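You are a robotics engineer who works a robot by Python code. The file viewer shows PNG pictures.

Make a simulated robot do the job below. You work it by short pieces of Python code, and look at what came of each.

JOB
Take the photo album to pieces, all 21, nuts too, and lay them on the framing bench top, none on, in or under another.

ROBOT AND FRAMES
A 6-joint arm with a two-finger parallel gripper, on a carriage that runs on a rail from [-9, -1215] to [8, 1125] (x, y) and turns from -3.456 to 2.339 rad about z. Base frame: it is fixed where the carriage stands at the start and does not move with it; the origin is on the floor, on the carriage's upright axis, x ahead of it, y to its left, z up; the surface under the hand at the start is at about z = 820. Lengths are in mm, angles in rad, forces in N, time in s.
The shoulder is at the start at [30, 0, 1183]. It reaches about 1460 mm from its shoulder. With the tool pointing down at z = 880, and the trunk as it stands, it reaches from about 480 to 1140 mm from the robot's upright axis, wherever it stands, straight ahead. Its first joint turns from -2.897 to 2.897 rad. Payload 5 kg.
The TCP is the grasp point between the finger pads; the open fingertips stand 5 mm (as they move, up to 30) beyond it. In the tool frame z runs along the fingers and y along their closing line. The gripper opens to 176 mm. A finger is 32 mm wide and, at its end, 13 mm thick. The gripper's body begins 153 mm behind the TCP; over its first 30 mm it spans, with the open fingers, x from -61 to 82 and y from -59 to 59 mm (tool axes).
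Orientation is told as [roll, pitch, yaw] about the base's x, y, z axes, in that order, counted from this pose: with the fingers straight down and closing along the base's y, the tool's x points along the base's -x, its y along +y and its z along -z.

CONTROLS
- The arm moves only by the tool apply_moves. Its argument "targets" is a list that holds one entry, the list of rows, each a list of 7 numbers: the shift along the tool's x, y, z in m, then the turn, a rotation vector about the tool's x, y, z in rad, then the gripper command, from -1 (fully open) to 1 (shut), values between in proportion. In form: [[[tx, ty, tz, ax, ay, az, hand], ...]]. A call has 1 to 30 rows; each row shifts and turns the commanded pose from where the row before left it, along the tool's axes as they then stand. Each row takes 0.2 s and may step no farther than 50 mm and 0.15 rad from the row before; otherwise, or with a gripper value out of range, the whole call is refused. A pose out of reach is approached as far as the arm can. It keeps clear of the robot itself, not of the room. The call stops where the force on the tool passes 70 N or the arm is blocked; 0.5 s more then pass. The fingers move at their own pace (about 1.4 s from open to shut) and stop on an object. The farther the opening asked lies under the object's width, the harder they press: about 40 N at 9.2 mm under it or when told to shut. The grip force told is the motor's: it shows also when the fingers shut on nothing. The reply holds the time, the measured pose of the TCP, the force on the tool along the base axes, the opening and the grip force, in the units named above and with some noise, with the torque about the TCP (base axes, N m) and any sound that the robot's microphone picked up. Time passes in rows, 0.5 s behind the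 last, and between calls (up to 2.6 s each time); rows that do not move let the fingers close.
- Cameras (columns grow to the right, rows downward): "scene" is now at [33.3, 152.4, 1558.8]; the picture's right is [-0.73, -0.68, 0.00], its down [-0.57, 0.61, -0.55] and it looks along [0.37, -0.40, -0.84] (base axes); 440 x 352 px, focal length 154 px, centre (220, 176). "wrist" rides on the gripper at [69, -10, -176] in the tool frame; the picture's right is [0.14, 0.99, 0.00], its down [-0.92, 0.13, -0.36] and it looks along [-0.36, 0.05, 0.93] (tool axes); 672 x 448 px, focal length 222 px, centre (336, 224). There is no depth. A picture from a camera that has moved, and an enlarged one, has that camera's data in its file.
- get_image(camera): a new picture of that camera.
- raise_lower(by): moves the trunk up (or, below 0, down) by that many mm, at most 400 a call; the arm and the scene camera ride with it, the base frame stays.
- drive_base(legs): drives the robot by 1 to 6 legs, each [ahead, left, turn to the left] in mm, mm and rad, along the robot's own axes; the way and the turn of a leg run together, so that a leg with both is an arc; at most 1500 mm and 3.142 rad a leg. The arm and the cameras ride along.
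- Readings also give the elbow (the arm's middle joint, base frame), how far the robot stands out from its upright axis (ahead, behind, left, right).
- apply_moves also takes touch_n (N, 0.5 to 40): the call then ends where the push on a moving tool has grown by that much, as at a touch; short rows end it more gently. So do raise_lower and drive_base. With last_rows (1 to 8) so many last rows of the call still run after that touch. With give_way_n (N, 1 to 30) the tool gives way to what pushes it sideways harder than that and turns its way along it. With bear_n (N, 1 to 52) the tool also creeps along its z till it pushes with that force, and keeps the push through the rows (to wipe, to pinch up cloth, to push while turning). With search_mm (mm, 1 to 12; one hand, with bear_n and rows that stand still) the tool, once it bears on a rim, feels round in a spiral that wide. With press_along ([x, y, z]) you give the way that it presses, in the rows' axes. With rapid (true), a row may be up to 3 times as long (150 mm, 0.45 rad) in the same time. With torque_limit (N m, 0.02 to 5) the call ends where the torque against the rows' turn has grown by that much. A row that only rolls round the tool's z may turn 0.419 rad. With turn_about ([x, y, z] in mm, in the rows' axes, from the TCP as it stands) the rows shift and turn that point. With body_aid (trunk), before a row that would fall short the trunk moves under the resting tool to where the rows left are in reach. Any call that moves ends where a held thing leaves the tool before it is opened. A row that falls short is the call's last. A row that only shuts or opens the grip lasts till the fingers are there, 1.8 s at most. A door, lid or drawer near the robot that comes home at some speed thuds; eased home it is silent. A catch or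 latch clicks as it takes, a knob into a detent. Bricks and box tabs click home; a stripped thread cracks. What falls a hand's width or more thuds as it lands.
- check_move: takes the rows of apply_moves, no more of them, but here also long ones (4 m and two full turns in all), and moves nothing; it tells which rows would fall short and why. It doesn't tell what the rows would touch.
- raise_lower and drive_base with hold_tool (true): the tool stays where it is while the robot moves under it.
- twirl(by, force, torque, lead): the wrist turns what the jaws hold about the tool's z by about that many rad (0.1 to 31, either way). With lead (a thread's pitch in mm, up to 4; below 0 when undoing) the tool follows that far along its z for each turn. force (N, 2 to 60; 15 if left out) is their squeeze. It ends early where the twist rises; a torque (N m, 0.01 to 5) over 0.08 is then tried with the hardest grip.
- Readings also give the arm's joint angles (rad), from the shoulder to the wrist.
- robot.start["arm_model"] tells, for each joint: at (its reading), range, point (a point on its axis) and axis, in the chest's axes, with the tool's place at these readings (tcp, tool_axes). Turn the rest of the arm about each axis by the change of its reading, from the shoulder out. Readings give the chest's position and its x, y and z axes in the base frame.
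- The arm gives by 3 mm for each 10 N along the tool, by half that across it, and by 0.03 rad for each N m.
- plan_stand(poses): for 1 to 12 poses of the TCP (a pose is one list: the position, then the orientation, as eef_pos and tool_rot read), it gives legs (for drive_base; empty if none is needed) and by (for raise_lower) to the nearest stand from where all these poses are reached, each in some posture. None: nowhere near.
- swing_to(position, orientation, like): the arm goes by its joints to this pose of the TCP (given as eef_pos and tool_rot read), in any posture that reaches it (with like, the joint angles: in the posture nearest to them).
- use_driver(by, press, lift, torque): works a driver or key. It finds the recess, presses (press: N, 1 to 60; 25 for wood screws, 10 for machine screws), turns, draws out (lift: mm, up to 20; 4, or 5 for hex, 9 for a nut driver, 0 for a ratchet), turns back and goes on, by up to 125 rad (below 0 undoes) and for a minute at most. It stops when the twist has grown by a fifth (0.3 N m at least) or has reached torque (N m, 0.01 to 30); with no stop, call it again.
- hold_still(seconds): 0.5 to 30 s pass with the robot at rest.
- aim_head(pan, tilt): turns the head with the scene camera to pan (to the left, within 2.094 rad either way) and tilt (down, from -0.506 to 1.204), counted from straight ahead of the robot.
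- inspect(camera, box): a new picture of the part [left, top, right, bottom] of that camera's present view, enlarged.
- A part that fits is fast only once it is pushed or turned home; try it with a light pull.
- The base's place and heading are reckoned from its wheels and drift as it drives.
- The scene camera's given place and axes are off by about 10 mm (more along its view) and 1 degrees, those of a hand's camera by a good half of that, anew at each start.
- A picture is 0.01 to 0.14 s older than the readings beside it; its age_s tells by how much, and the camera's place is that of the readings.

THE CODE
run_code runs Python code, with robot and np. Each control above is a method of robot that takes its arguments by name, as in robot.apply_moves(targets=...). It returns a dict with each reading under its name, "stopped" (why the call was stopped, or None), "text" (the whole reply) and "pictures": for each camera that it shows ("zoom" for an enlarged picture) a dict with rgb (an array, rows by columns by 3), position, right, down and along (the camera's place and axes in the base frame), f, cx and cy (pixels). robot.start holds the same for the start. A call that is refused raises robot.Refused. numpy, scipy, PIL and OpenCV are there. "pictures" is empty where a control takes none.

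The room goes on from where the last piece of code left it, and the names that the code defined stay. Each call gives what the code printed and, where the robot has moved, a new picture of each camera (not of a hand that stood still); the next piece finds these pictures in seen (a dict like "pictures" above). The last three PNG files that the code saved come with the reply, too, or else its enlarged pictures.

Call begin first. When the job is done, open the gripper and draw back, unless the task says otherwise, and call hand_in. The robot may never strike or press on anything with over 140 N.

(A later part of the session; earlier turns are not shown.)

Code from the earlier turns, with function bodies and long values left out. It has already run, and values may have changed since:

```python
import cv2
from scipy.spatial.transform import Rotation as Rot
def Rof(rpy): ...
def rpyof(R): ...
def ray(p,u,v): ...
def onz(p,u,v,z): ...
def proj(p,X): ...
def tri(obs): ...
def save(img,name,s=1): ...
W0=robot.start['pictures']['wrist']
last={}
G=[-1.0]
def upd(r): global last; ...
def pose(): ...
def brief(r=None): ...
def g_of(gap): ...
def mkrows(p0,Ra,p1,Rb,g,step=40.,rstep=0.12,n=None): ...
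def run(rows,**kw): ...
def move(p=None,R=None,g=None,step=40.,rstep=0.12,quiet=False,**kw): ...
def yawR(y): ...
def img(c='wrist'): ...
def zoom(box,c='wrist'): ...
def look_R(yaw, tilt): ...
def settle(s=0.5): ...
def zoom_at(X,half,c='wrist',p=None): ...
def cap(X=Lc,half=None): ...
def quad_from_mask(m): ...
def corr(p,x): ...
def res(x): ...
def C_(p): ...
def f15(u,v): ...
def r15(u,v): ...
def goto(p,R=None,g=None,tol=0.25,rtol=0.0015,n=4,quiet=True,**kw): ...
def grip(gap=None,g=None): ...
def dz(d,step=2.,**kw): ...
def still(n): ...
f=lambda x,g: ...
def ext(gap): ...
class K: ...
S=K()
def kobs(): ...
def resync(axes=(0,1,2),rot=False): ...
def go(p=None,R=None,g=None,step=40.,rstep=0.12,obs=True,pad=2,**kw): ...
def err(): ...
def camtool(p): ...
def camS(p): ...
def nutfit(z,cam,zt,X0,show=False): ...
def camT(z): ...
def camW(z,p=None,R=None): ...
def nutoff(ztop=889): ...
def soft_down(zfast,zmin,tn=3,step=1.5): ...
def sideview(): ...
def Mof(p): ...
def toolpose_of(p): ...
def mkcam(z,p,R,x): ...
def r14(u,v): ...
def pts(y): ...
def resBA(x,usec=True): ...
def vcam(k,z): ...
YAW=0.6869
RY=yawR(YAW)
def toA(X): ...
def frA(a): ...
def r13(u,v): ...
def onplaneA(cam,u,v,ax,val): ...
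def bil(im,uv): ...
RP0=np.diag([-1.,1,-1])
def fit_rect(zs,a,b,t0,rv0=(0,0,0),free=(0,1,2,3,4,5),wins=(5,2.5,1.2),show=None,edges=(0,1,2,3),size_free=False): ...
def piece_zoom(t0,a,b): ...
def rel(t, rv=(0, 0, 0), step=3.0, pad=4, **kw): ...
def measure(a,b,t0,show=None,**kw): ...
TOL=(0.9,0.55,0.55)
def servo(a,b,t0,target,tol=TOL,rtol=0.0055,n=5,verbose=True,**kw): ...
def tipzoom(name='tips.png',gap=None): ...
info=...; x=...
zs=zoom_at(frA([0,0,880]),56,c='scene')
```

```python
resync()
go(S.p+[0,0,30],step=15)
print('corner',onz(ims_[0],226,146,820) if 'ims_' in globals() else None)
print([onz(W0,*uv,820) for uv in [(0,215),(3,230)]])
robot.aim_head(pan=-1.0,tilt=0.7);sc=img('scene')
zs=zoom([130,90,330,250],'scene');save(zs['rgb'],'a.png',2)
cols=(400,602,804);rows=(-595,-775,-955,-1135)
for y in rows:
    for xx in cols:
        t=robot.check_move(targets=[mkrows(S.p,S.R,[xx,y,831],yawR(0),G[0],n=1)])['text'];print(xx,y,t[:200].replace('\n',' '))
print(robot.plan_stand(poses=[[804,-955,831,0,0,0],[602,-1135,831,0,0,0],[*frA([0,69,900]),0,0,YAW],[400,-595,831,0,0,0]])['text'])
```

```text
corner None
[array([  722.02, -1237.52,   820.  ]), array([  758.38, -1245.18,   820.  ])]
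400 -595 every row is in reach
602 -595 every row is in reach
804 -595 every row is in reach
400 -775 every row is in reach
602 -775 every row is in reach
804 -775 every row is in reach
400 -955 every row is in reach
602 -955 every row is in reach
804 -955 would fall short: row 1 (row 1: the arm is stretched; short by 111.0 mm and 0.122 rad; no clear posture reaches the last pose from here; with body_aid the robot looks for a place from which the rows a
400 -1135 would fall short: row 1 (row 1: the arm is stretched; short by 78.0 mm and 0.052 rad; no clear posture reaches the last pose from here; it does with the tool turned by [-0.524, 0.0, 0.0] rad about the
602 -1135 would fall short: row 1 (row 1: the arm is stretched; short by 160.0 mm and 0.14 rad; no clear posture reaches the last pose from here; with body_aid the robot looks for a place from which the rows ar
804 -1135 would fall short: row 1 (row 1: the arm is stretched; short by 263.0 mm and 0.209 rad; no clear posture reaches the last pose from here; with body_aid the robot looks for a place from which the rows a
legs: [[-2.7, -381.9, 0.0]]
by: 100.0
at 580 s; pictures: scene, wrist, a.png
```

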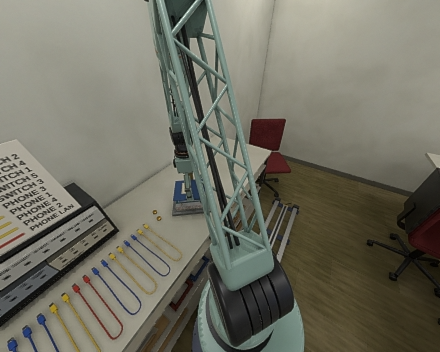

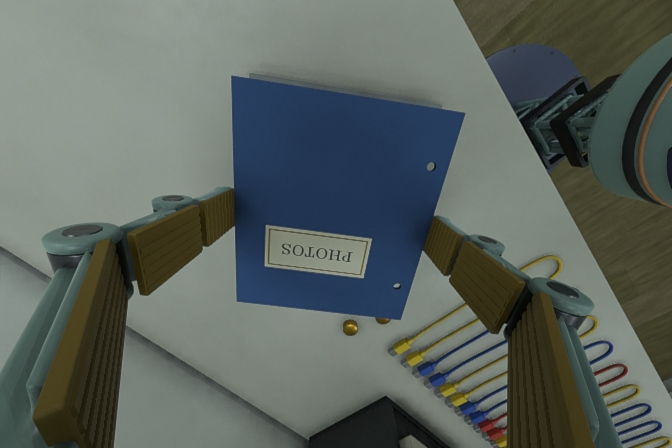

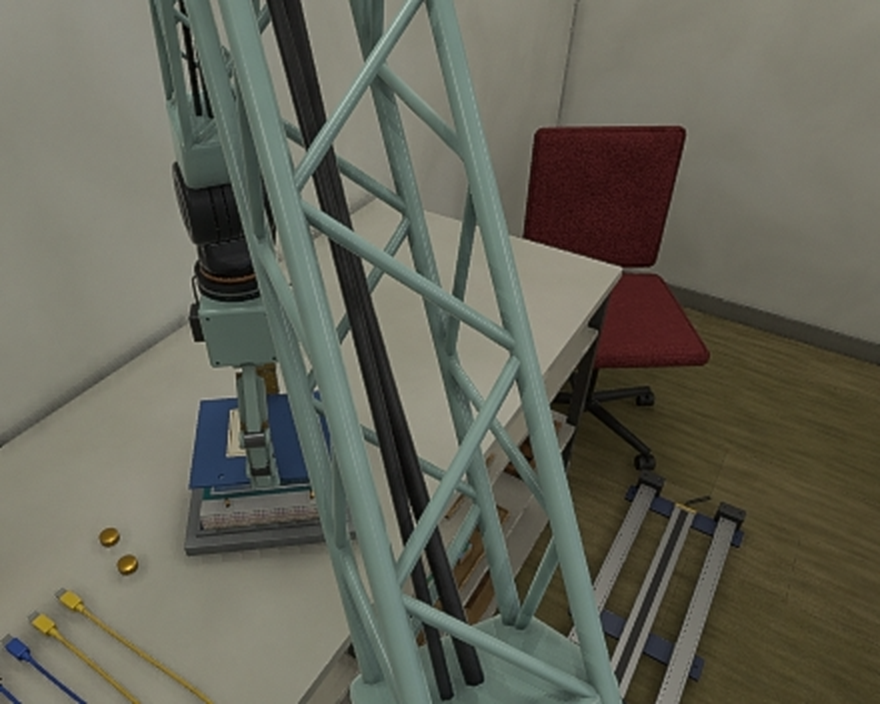

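```python
go([640,-560,945],yawR(0.3),step=30,rstep=0.08)
go([802,-775,900],yawR(0),step=30,rstep=0.08)
go([802,-775,850],step=20,pad=4);print(err())
x,info=measure(187.39,161.72,x[:3]);print(x[:3],x[3:6]*1000,info)
w=camW(img());save(w['rgb'],'a.png');brief()
r=go([802,-775,822],step=1.2,touch_n=2.5);brief()
x,info=measure(187.39,161.72,x[:3]);print(x[:3],x[3:6]*1000,info)
```

```text
(array([-0.6, -0.3, -0.6]), array([0.2 , 4.7 , 3.13]))
[-0.33 -0.26  8.08] [ 2.71 -4.97 -2.09] {'n': [60, 60, 60, 60], 'tot': 240, 'sd': 0.066}
t 586.2 pos [801.2, -775.4, 849.2] rot [0.0, 0.006, 0.004] F [0.7, -0.2, -0.8] T [-0.02, -0.01, 0.02] gap 162.0 gf 22.4 stop None 
t 590.3 pos [802.4, -776.4, 831.5] rot [-0.004, 0.005, 0.004] F [0.6, -0.8, 0.7] T [0.12, -0.18, -0.05] gap 162.0 gf 22.3 stop stopped in row 18: the force on the tool changed by as much as was asked; the commanded pose now lies on the row's line, as far along as the tool got 
[-0.32 -0.28  8.05] [ 2.47 -3.31 -2.09] {'n': [60, 60, 60, 60], 'tot': 240, 'sd': 0.063}
at 590 s; pictures: scene, wrist, a.png
```

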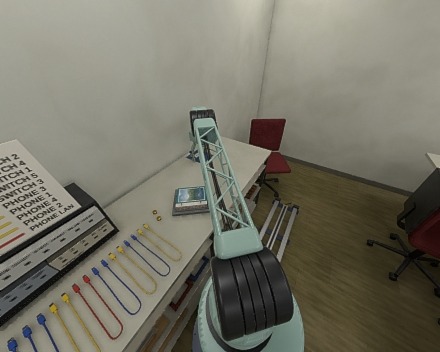

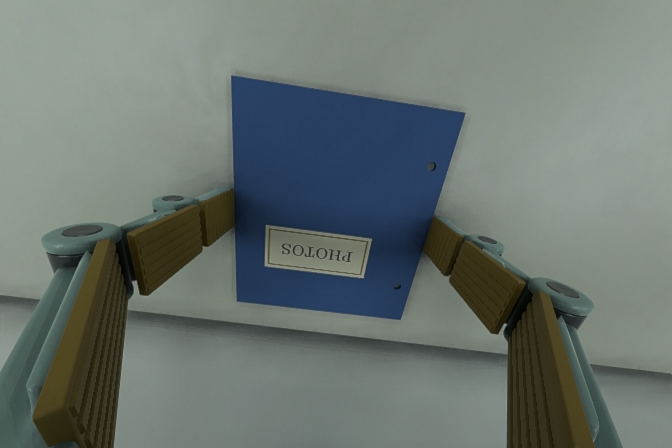

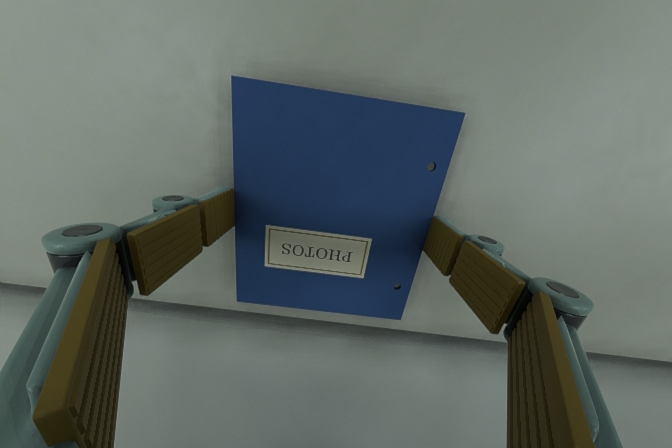

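```python
grip(170);brief()
x,info=measure(187.39,161.72,x[:3]);print(x[:3],x[3:6]*1000,info)
go(S.p+[0,0,20],step=10);go(S.p+[0,0,90]);Wc=img()
go([640,-520,960],yawR(0.4),g=-1)
go(frA([0,0,950]),RY);go(frA([0,3,915]),pad=4)
z=piece_zoom(np.array([0,0,40.]),188,162);save(z['rgb'],'a.png',1.6);Ztop=z;save(Wc['rgb'],'b.png')
upd(robot.aim_head(pan=-0.62,tilt=0.95))
```

```text
t 591.2 pos [802.1, -774.2, 830.8] rot [-0.003, 0.004, -0.005] F [1.0, 0.2, -0.6] T [0.0, 0.03, 0.01] gap 170.3 gf 0.1 stop None 
[-0.36 -0.35  8.11] [ 1.67 -3.43  5.52] {'n': [60, 60, 60, 60], 'tot': 240, 'sd': 0.059}
at 600 s; pictures: scene, wrist, a.png, b.png
```

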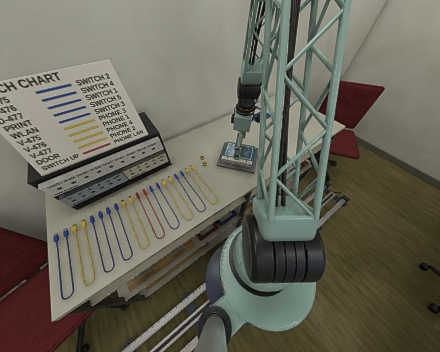

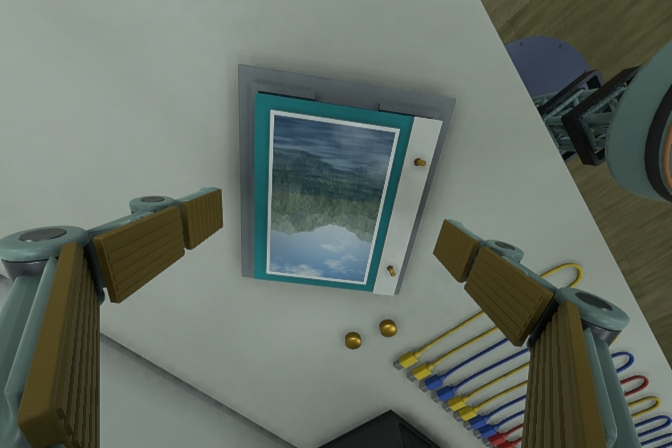

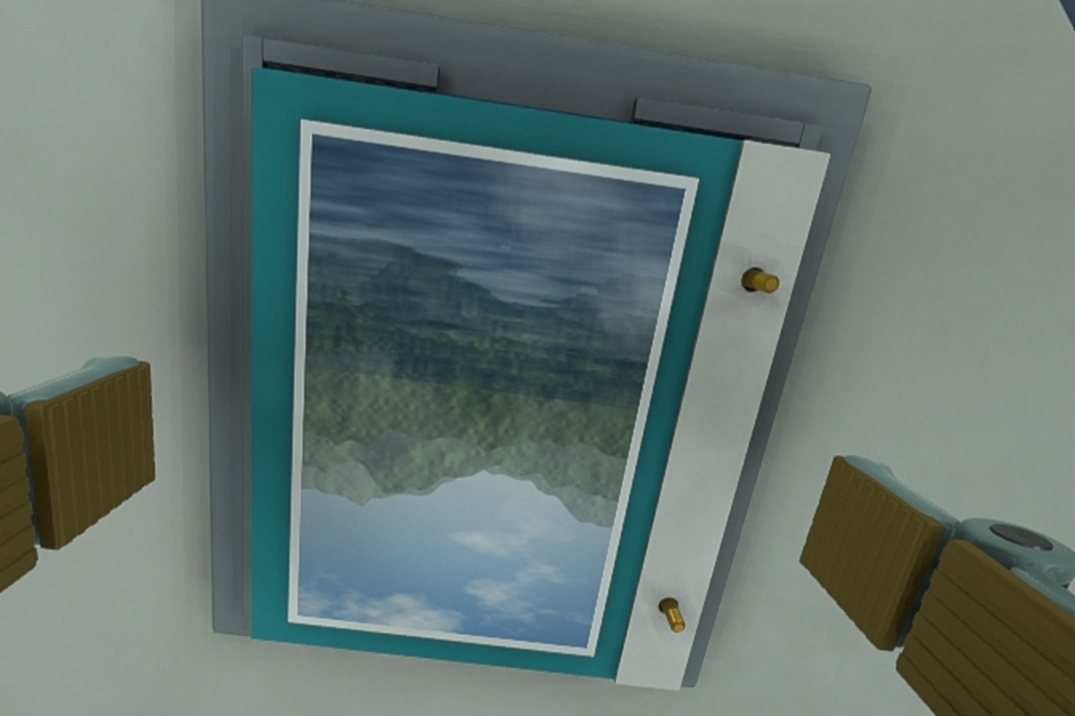

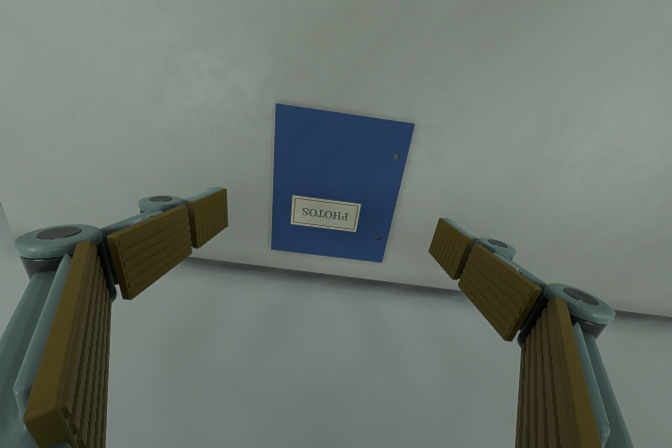

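```python
WHITE=np.array([150,155,155.])
def refcol(z,P):
    uv=proj(camT(z),np.asarray(P,float));return np.median(bil(cv2.GaussianBlur(z['rgb'].astype(np.float32),(0,0),1.5),uv.reshape(-1,2)),0)
def sp_measure(t0,show=None,free=(0,1,2,5),**kw):
    t0=np.asarray(t0,float);z=piece_zoom(t0,180,24)
    fit_rect.ref=refcol(z,[t0+[dx,0,0] for dx in (70,75,80,35,25)])
    x,info=fit_rect([z],179.6,23.9,t0,free=free,show=show,**kw);sp_measure.z=z
    return x,info
grip(36)
go(frA([0,69,925]),RY,pad=4)
x,info=sp_measure([0,0,48.],show='a.png',free=(0,1,2,5,7));print(x,info,fit_rect.ref);brief()
```

```text
[  0.56   1.32  48.15   0.     0.     0.   179.6   24.16] {'n': [60, 60, 12, 12], 'tot': 144, 'sd': 0.035} [132.51 140.41 133.68]
t 602.9 pos [476.5, -286.4, 924.9] rot [-0.001, 0.0, 0.687] F [-0.3, 0.7, 0.1] T [0.01, 0.02, -0.02] gap 35.8 gf 0.1 stop None
at 603 s; pictures: scene, wrist, a.png
```

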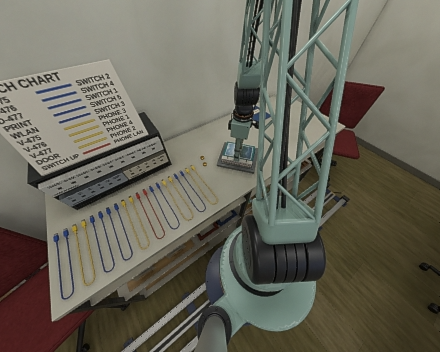

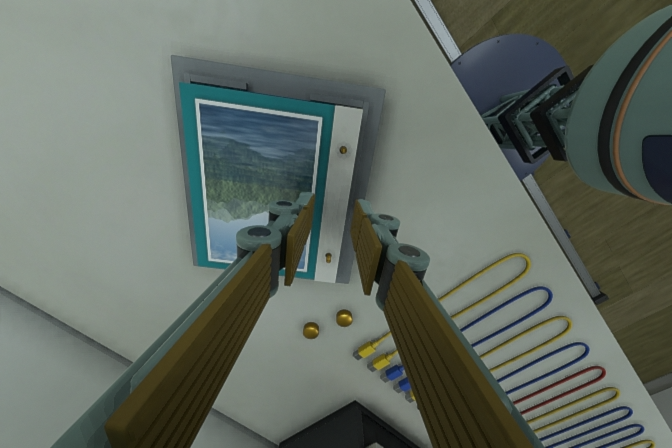

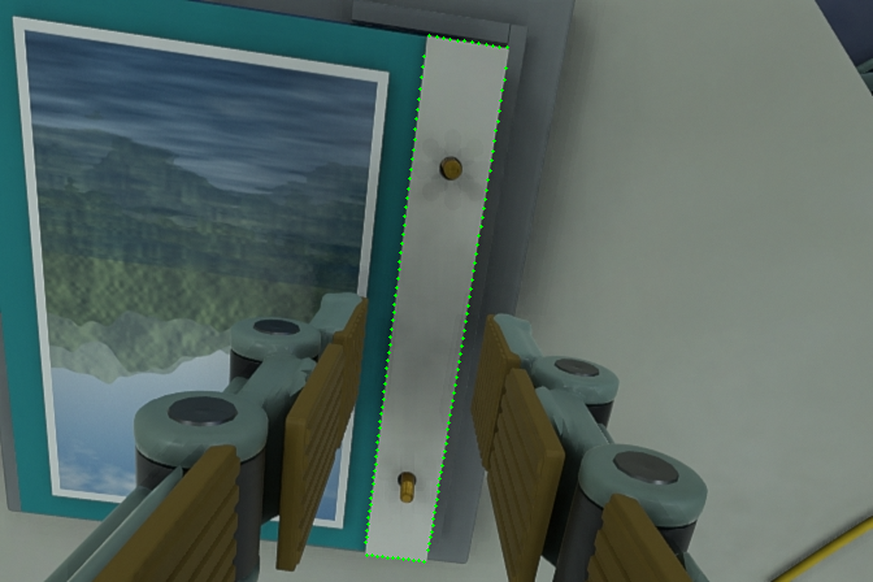

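```python
def sp_measure(t0,show=None,free=(0,1,2,5),**kw):
    t0=np.asarray(t0,float);z=piece_zoom(t0,180,24)
    fit_rect.ref=refcol(z,[t0+[dx,0,0] for dx in (70,75,80,35,25)])
    x,info=fit_rect([z],179.6,24.1,t0,free=free,show=show,**kw);sp_measure.z=z
    return x,info
def sp_servo(t0,target,tol=(1.2,0.55,1.0),n=4):
    t=np.array(t0,float);target=np.array(target,float);tol=np.array(tol)
    for i in range(n+1):
        x,info=sp_measure(t);e=x[:3]-target;rv=RP0@x[3:6]
        print('   sp',x[:3],round(x[5]*1000,1),info['n'],info['sd'])
        if min(info['n'][:2])<25 or min(info['n'][2:])<4 or np.linalg.norm(x[:3]-t)>7 or abs(rv).max()>0.04: raise RuntimeError('bad fit %s %s'%(x,info))
        if (np.all(abs(e)<tol) and abs(rv).max()<0.0055) or i==n: break
        ee=np.where(abs(e)>tol*0.8,e,0);rel(ee,np.where(abs(rv)>0.0055,rv,0));t=x[:3]-ee
    return x
grip(31)
x=sp_servo(x[:3],[0,0,31])
r=rel([0,0,8],step=0.6,touch_n=1.5);brief()
x,info=sp_measure(x[:3]-[0,0,3.5]);print(x[:3],x[5]*1000,info,ext(31))
r=run(still(5),bear_n=2);brief()
x,info=sp_measure(x[:3]);print(x[:3],x[5]*1000,info)
zs=zoom_at(frA([0,60,875]),37,c='scene');save(zs['rgb'],'b.png',2)
save(zoom([278,170,390,245])['rgb'],'a.png',1.3)
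```

```text
sp [ 0.99  0.66 47.97] 1.8 [60, 60, 12, 11] 0.042
   sp [-1.14  0.08 31.7 ] 1.6 [60, 60, 12, 8] 0.047
t 607.3 pos [473.6, -285.6, 906.6] rot [-0.001, 0.0, 0.687] F [1.1, -0.4, 0.6] T [-0.02, 0.04, -0.03] gap 30.6 gf 0.2 stop stopped in row 4: the force on the tool changed by as much as was asked; the commanded pose now lies on the row's line, as far along as the tool got 
[-0.62 -1.39 29.76] 1.6947585048834124 {'n': [60, 60, 12, 8], 'tot': 140, 'sd': 0.051} 29.786340230375345
t 608.5 pos [473.7, -285.6, 906.3] rot [-0.003, 0.0, 0.687] F [0.2, 0.4, 2.1] T [-0.02, -0.05, 0.04] gap 30.6 gf 0.1 stop None 
[-0.56 -1.33 29.54] 1.6705572349718965 {'n': [60, 60, 12, 5], 'tot': 137, 'sd': 0.05}
at 609 s; pictures: scene, wrist, b.png, a.png
```

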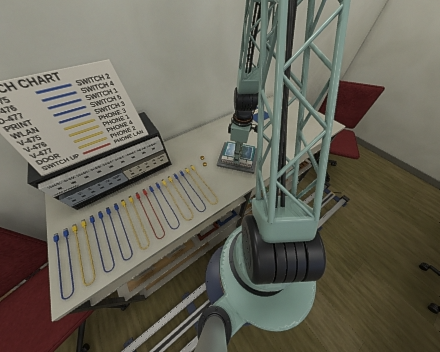

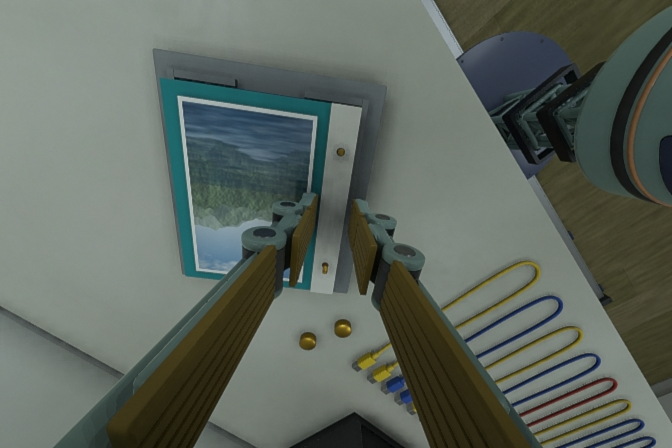

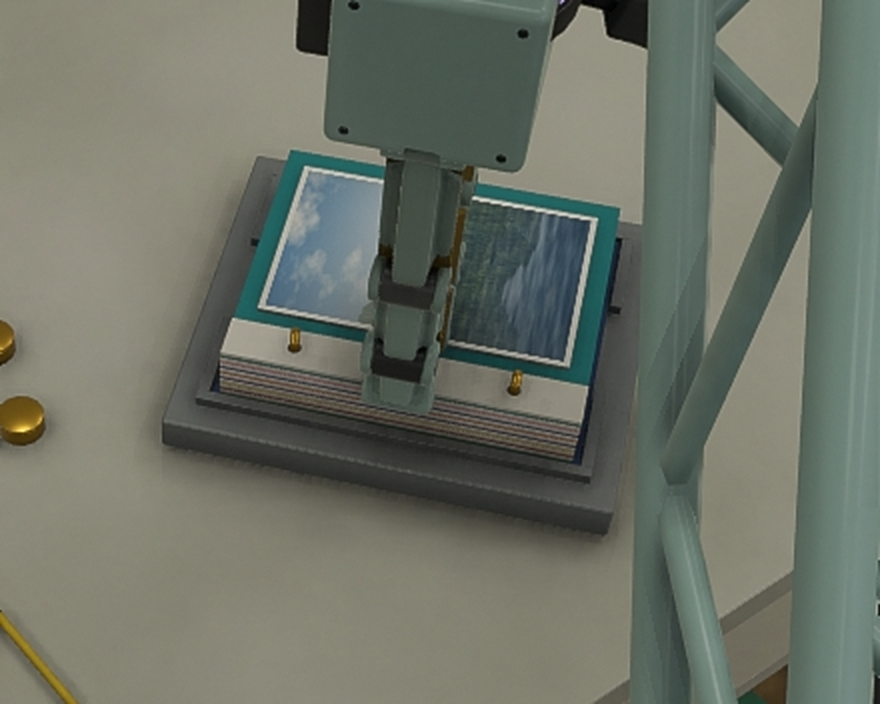

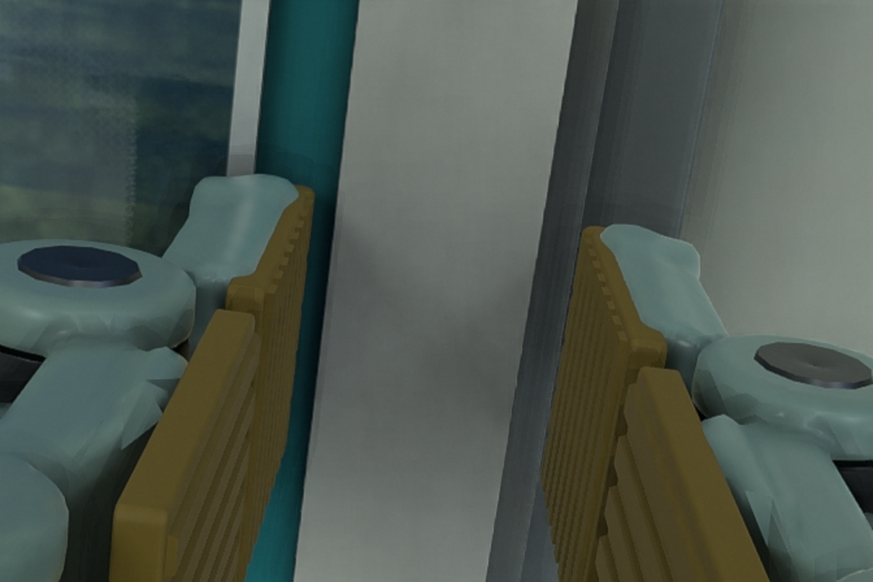

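```python
resync();go(S.p+[0,0,25],step=10)
go([470,-350,990],look_R(YAW,0.2),g=-1)
go([440,-385,960],look_R(YAW,0.6))
go([440,-385,935],look_R(YAW,0.8),pad=4);settle();print(last['joint angles'])
w=img()
za=zoom_at(frA([-75,55,875]),56,p=w);zb=zoom_at(frA([-75,-50,875]),56,p=w)
save(za['rgb'][::-1,::-1],'a.png',1.8);save(zb['rgb'][::-1,::-1],'b.png',1.8)
```

```text
[1.173, 0.749, 0.0, 2.264, 1.173, 0.84, -2.976]
at 614 s; pictures: scene, wrist, a.png, b.png
```

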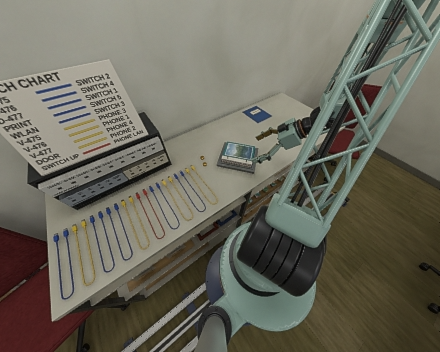

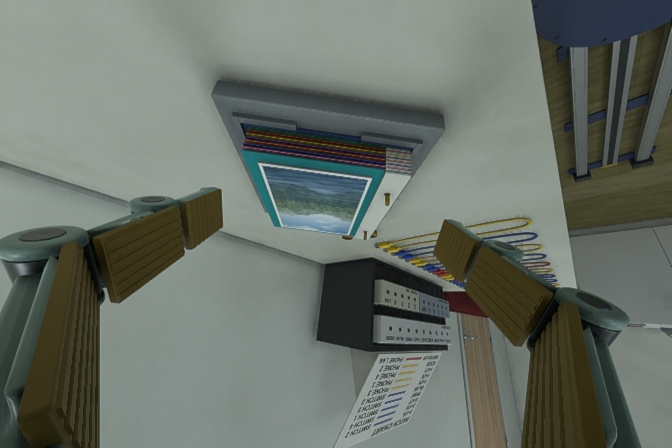

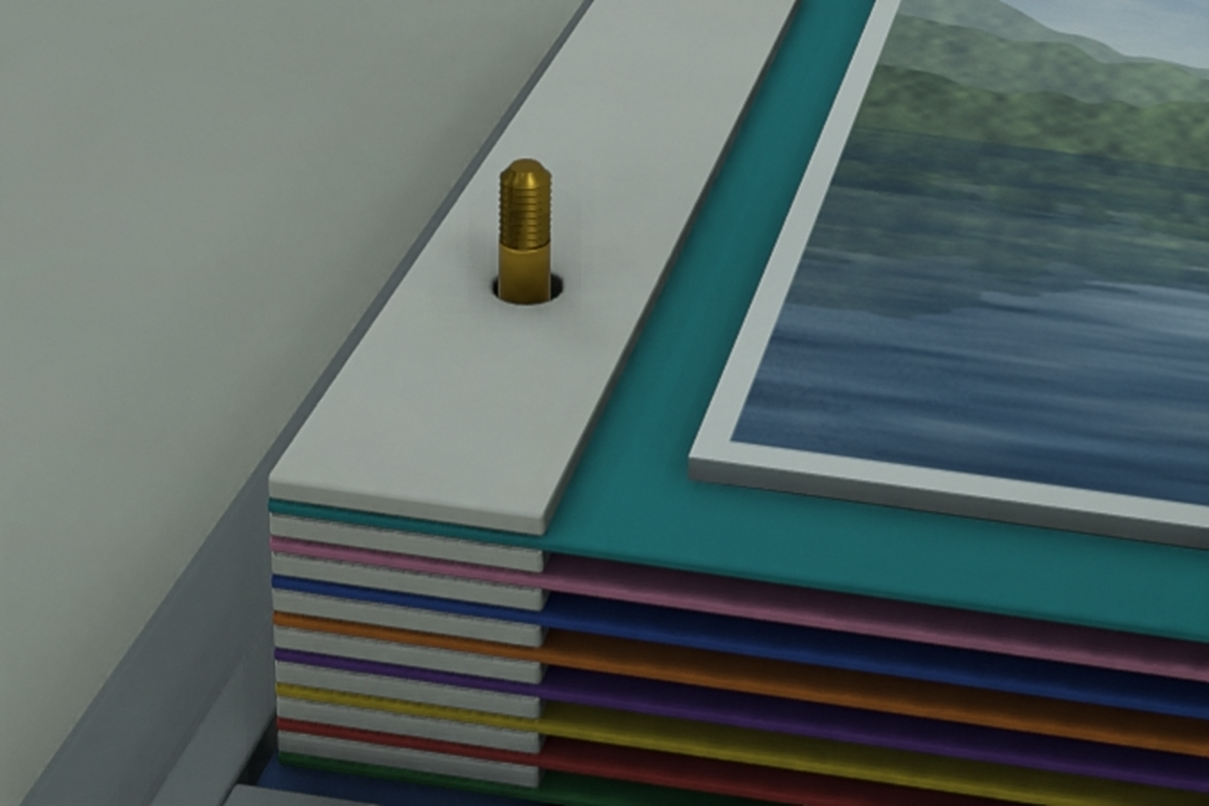

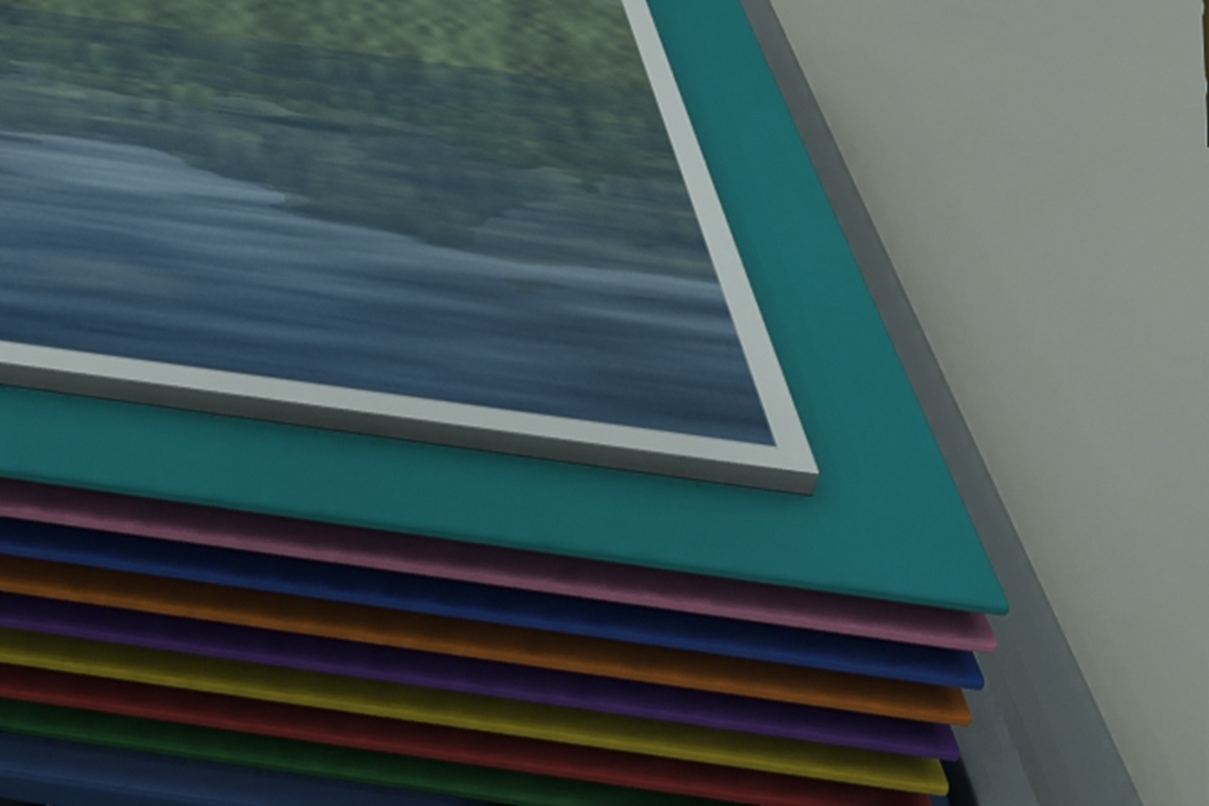

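```python
c=camT(Ztop)
fit_rect.ref=refcol(Ztop,[[0,66,37.]])
t0=np.array([0,66,37.5]);xs,info=fit_rect([Ztop],179.6,24.1,t0,free=(0,1,2,5));print(xs,info)
zt=xs[2]
for n,uv in dict(ph_ff=(301,119),ph_sf=(699,178),ph_sh=(595,657),ph_fh=(288,622),sp_if=(744,140),sp_of=(830,153),sp_oh=(680,690),sp_ih=(615,684)).items(): print(n,onz(c,uv[0]/1.6,uv[1]/1.6,zt))
for n,uv in dict(pg_ff=(253,67),pg_fh=(251,638)).items(): print(n,onz(c,uv[0]/1.6,uv[1]/1.6,zt+2.7))
go([440,-385,960],look_R(YAW,0.6));go([470,-350,990],look_R(YAW,0.2));go(frA([-60,69,960]),RY)
```

```text
[ -0.17  66.81  36.49   0.     0.     0.   179.6   24.1 ] {'n': [60, 60, 12, 0], 'tot': 132, 'sd': 0.039}
ph_ff [ 78.52 -62.09  36.49]
ph_sf [78.9  45.06 36.49]
ph_sh [-77.9   46.02  36.49]
ph_fh [-78.25 -61.67  36.49]
sp_if [89.6  54.67 36.49]
sp_of [89.69 78.25 36.49]
sp_oh [-87.71  78.99  36.49]
sp_ih [-88.35  55.29  36.49]
pg_ff [ 89.17 -75.59  39.19]
pg_fh [-88.66 -75.22  39.19]
at 618 s; pictures: scene, wrist
```

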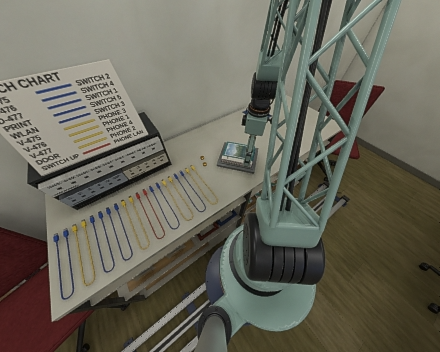

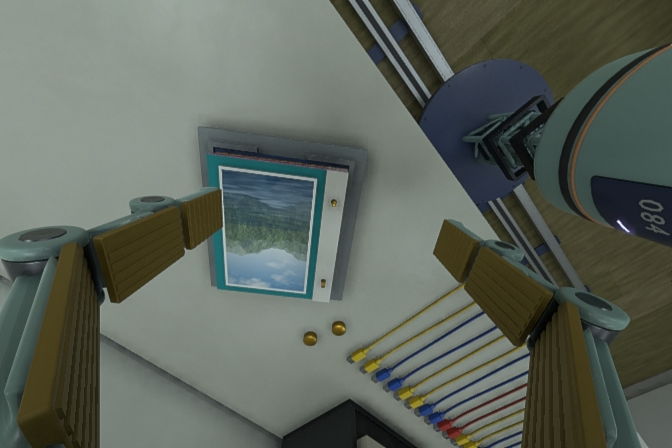

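```python
grip(33)
go(frA([-97,69,922]),RY,pad=4)
def sp_measure(t0,show=None,free=(0,1,2,5),**kw):
    t0=np.asarray(t0,float);z=zoom([226,165,446,312+20]) if 0 else piece_zoom(t0,180,24)
    fit_rect.ref=refcol(z,[t0+[dx,0,0] for dx in (70,75,80,35,25)])
    x,info=fit_rect([z],179.6,24.1,t0,free=free,show=show,**kw);sp_measure.z=z
    return x,info
x,info=sp_measure([-97,0,45.],show='a.png');print(x,info);brief()
def ph_measure(t0,show=None,a=158,b=108.5,free=(0,1,2,3,4,5),**kw):
    t0=np.asarray(t0,float);z=piece_zoom(t0,a,b)
    fit_rect.ref=np.array([132,140,136.])
    x,info=fit_rect([z],a,b,t0,free=free,show=show,**kw);ph_measure.z=z
    return x,info
xp,info=ph_measure(x[:3]+[0,-76,0],show='b.png',wins=(1.5,1.0,0.8),free=(0,1,5,6,7));print(xp,info)
```

```text
[-96.7   -0.76  45.04   0.     0.     0.01 179.6   24.1 ] {'n': [60, 60, 12, 0], 'tot': 132, 'sd': 0.047}
t 620.9 pos [398.9, -347.2, 921.8] rot [0.004, -0.003, 0.683] F [-0.7, -0.3, 0.1] T [0.0, -0.04, -0.02] gap 33.0 gf 0.1 stop None 
[-97.95 -76.87  45.04   0.     0.     0.01 159.32 109.01] {'n': [47, 39, 40, 31], 'tot': 163, 'sd': 0.063}
at 621 s; pictures: scene, wrist, a.png, b.png
```

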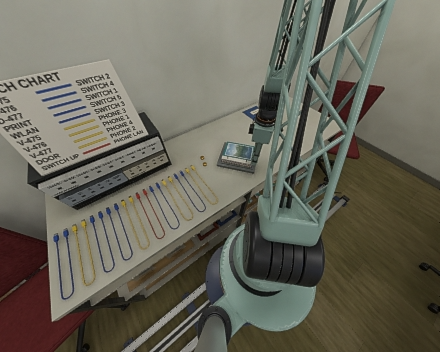

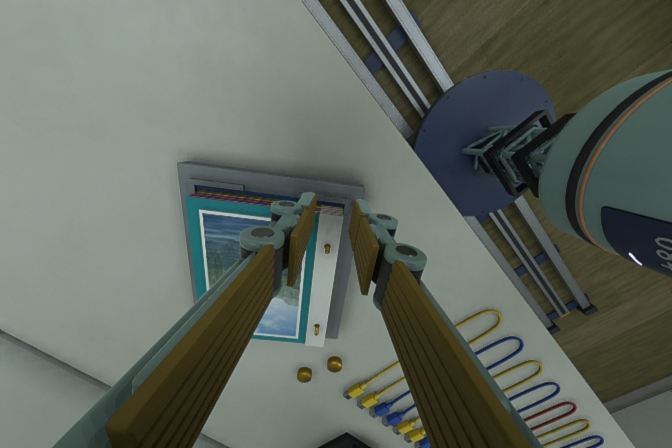

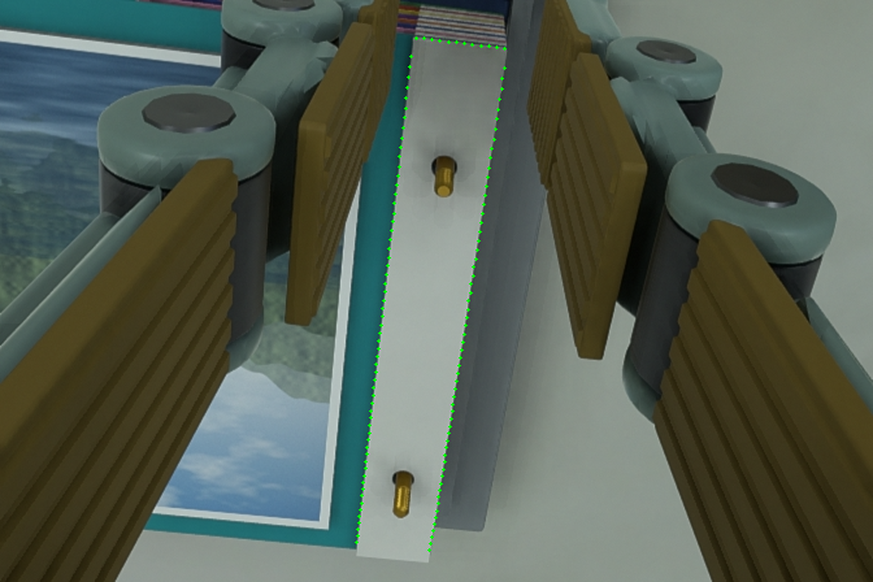

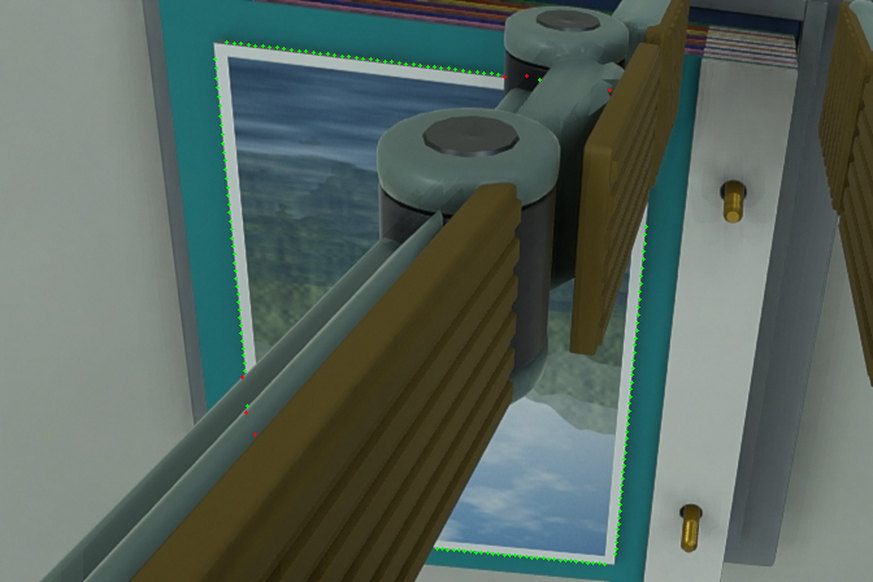

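```python
def sp2(t0,show=None):
    t0=np.array(t0,float)
    x,info=sp_measure(t0,free=(0,1,5),edges=(0,1,2),wins=(4,2,1.2),show=show)
    xp,ip=ph_measure(x[:3]+[-1.2,-76.1,0],a=159.3,b=109.0,wins=(1.8,1.2,0.8),free=(0,1,2,5),rv0=(0,0,x[5]))
    t=x[:3].copy();t[2]=xp[2]
    x,info=fit_rect2(sp_measure.z,t,x[5])
    return x,info,xp,ip
def fit_rect2(z,t,yaw):
    fit_rect.ref=refcol(z,[t+[dx,0,0] for dx in (70,75,80,35,25)])
    return fit_rect([z],179.6,24.1,t,rv0=(0,0,yaw),free=(0,1,5),edges=(0,1,2),wins=(2,1.2))
def pr(x,info,xp,ip): print('   sp',x[:3],round(x[5]*1000,1),info['n'],info['sd'],'| ph',xp[:3],round(xp[5]*1000,1),ip['n'],ip['sd'])
rel([0.7*0,-0.7,13],(0,0,-x[5]))
o=sp2([-96.7,0,32]);pr(*o)
r=rel([0,0,9],step=0.6,touch_n=1.5);brief()
r=run(still(5),bear_n=2);brief()
o=sp2(o[0][:3]*[1,1,0]+[0,0,27.5]);pr(*o)
save(zoom([278,170,390,245])['rgb'],'a.png',1.3)
```

```text
sp [-97.83  -0.36  32.56] -3.2 [60, 60, 12, 0] 0.043 | ph [-98.45 -76.43  32.56] -1.1 [49, 39, 42, 32] 0.078
t 625.4 pos [399.0, -348.1, 903.9] rot [0.005, -0.002, 0.693] F [0.0, 0.2, 1.3] T [0.0, 0.0, 0.01] gap 33.0 gf 0.0 stop stopped in row 10: the force on the tool changed by as much as was asked; the commanded pose now lies on the row's line, as far along as the tool got 
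t 626.5 pos [399.0, -348.1, 903.7] rot [0.003, -0.002, 0.693] F [-1.1, -0.5, 1.6] T [-0.04, -0.06, 0.0] gap 33.0 gf 0.0 stop None 
   sp [-97.89  -0.25  27.84] -3.4 [60, 60, 12, 0] 0.044 | ph [-98.42 -76.32  27.84] -1.6 [50, 38, 43, 32] 0.073
at 627 s; pictures: scene, wrist, a.png
```

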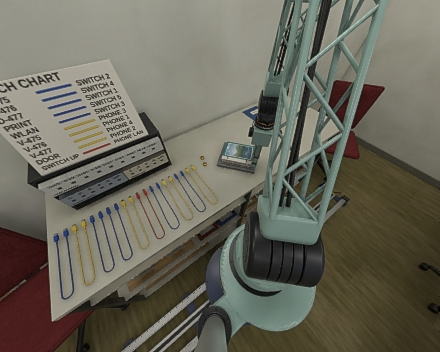

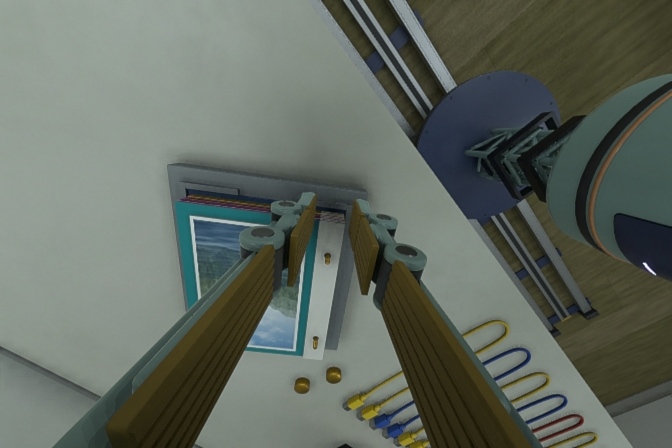

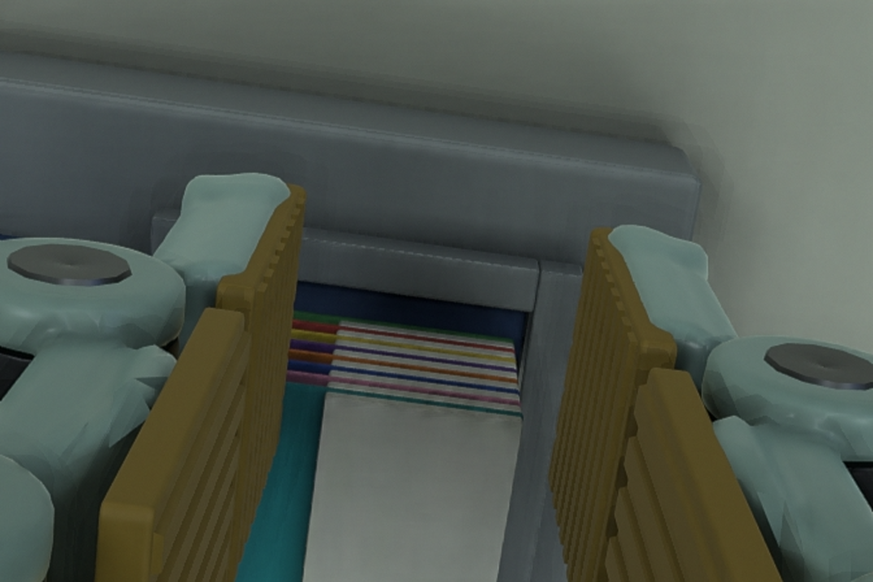

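```python
G[0]=g_of(19.5);r=run(still(5),bear_n=2);brief()
z1_=zoom([278,170,390,245])
resync()
r=rel([0,0,-5],step=1.0);brief()
x,info=sp_measure(o[0][:3],free=(0,1,2,4,5),edges=(0,1,2),wins=(3,2,1.2),show='b.png');print(x[:3],x[3:6]*1000,info)
save(np.hstack([z1_['rgb'],zoom([278,170,390,245])['rgb']]),'a.png')
zs=zoom_at(frA([0,60,875]),37,c='scene');save(zs['rgb'],'c.png',2)
```

```text
t 627.9 pos [398.8, -349.0, 904.7] rot [0.003, -0.002, 0.693] F [0.2, -0.3, 3.2] T [-0.04, -0.06, 0.0] gap 19.8 gf 0.1 stop None 
t 630.0 pos [399.2, -348.5, 908.8] rot [0.003, -0.002, 0.693] F [-0.1, 0.7, -0.8] T [-0.01, 0.01, -0.03] gap 20.1 gf 0.0 stop None 
[-98.42  -0.14  32.57] [ 0.   -2.27 -0.12] {'n': [56, 54, 9, 0], 'tot': 130, 'sd': 0.04}
at 630 s; pictures: scene, wrist, b.png, a.png, c.png
```

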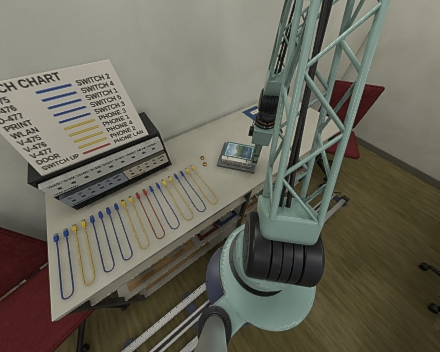

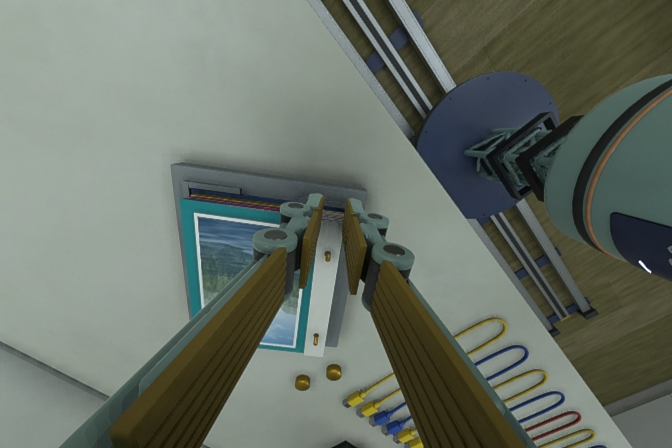

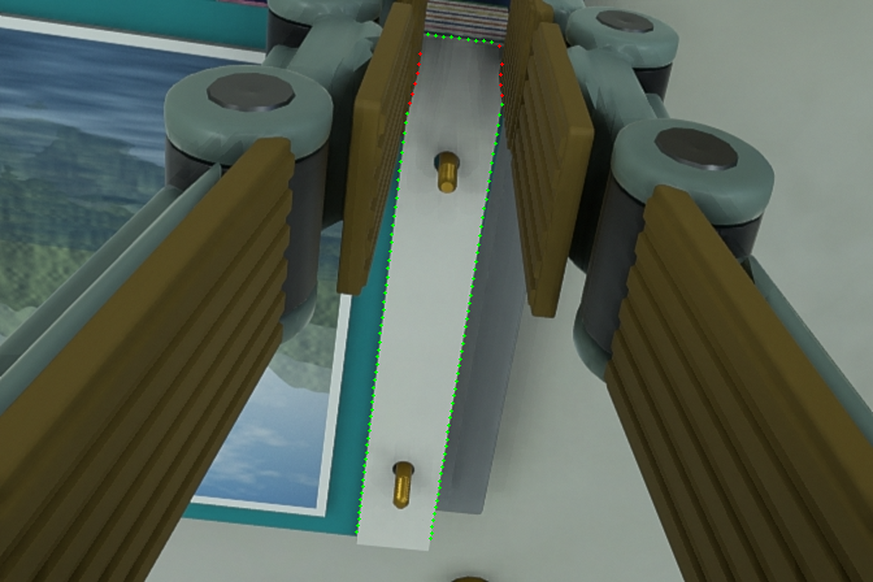

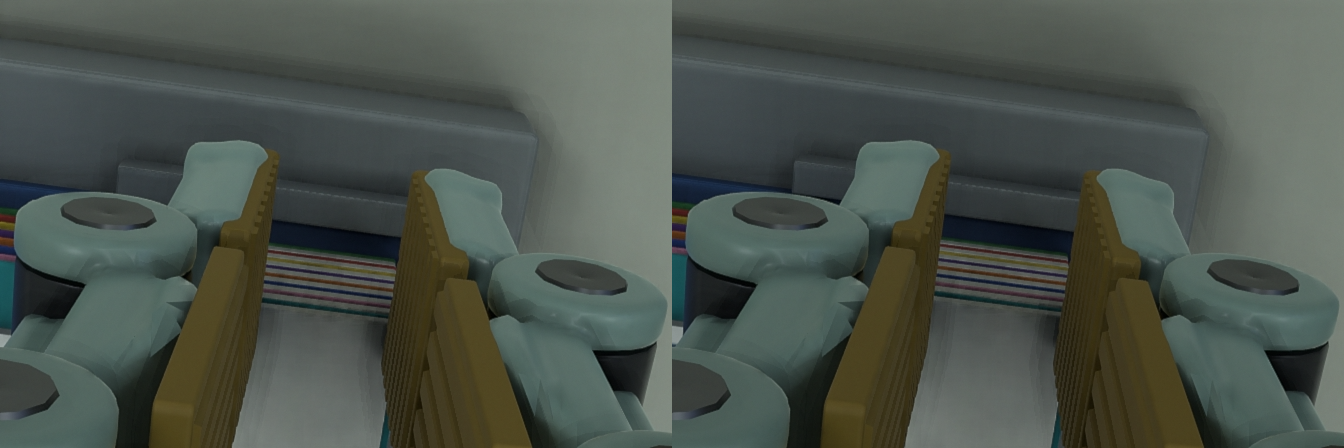

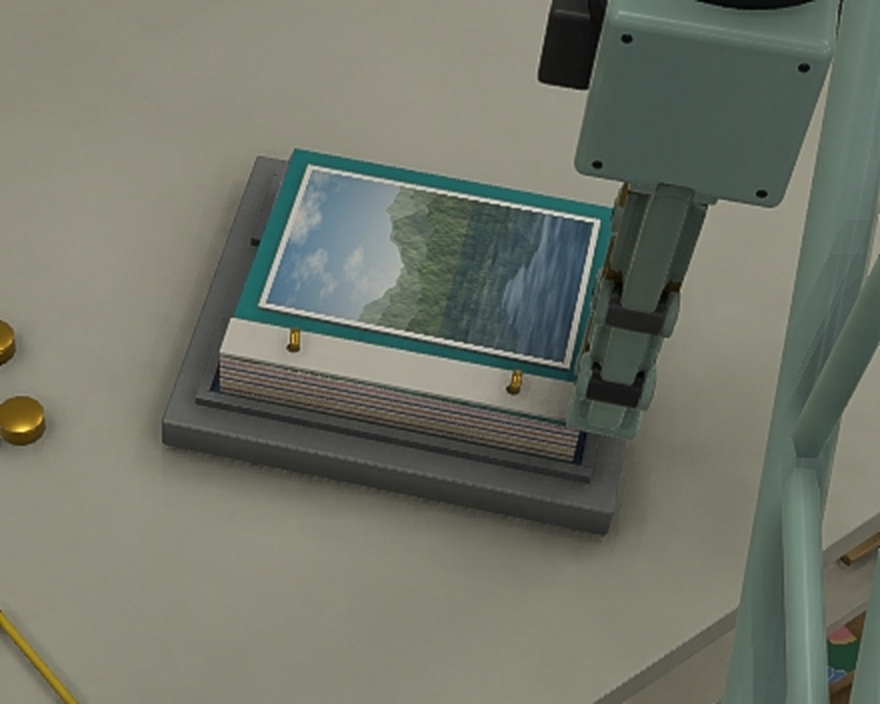

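```python
def plane_at(xp,px,py):
    n=(RP0@Rot.from_rotvec(xp[3:6]).as_matrix())[:,2]
    return xp[2]-(n[0]*(px-xp[0])+n[1]*(py-xp[1]))/n[2]
def sp3(t0):
    o=sp2(t0)
    xp,ip=fit_photo(ph_measure.z,o[2])
    return o[0],xp,ip
def fit_photo(z,x0,a=159.3,b=109.0,free=(0,1,2,3,4,5)):
    fit_rect.ref=np.array([132,140,136.])
    return fit_rect([z],a,b,x0[:3],rv0=x0[3:6],free=free,wins=(1.2,0.8))
def touchdown(d=8,F=2,tn=1.5):
    r=rel([0,0,d],step=0.8,touch_n=tn)
    r=run(still(6),bear_n=F);resync([2]);S.p[2]-=0.3*F
    return r
t=np.array([-98,0,28.5])
prof=[]
for gp in (34,29,26,23,20,17,12):
    grip(gp)
    r=touchdown()
    xs,xp,ip=sp3(t);t=xs[:3]
    prof.append((r['finger_gap'],xs,xp))
    print(r['finger_gap'],'ext',round(ext(r['finger_gap']),2),'read',r['eef_pos'][2],'F',r['mean force'][2],'sp',xs[:3],'ph',xp[:3],xp[3:6]*1000,'plane@tip',round(plane_at(xp,-12,0),2),ip['n'],ip['sd'])
    rel([0,0,-5],step=3,pad=2)
```

```text
34.1 ext 29.93 read 905.0 F 2.0 sp [-98.38   0.06  28.19] ph [-98.17 -76.09  28.35] [ -1.7   -2.05 -11.06] plane@tip 28.66 [53, 37, 42, 32] 0.054
28.7 ext 29.66 read 903.1 F 1.69 sp [-97.88  -0.62  27.81] ph [-97.68 -76.77  27.94] [ -0.44  -1.36 -10.88] plane@tip 28.09 [42, 41, 43, 29] 0.057
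25.4 ext 29.45 read 903.9 F 2.16 sp [-98.31   0.01  27.65] ph [-98.15 -76.13  27.83] [ -0.71  -2.01 -10.31] plane@tip 28.06 [37, 41, 45, 28] 0.056
23.0 ext 29.28 read 905.9 F 2.09 sp [-97.97  -0.64  29.39] ph [-97.9  -76.83  29.52] [ -3.52  -1.62 -10.16] plane@tip 29.93 [34, 44, 46, 25] 0.058
19.6 ext 29.02 read 905.1 F 2.14 sp [-97.83  -0.18  29.37] ph [-97.8  -76.53  29.5 ] [ -3.03  -1.53 -10.04] plane@tip 29.87 [34, 45, 46, 24] 0.05
16.6 ext 28.75 read 904.8 F 2.29 sp [-97.74   0.16  29.18] ph [-97.79 -76.12  29.21] [ -1.66  -0.6  -10.24] plane@tip 29.39 [34, 45, 47, 22] 0.05
11.4 ext 28.24 read 904.3 F 2.19 sp [-96.95  -0.16  28.71] ph [-96.96 -76.45  28.76] [ -1.91  -0.54 -10.29] plane@tip 28.95 [45, 48, 48, 19] 0.052
at 667 s; pictures: scene, wrist, 541_zoom.png, 546_zoom.png, 547_zoom.png
```

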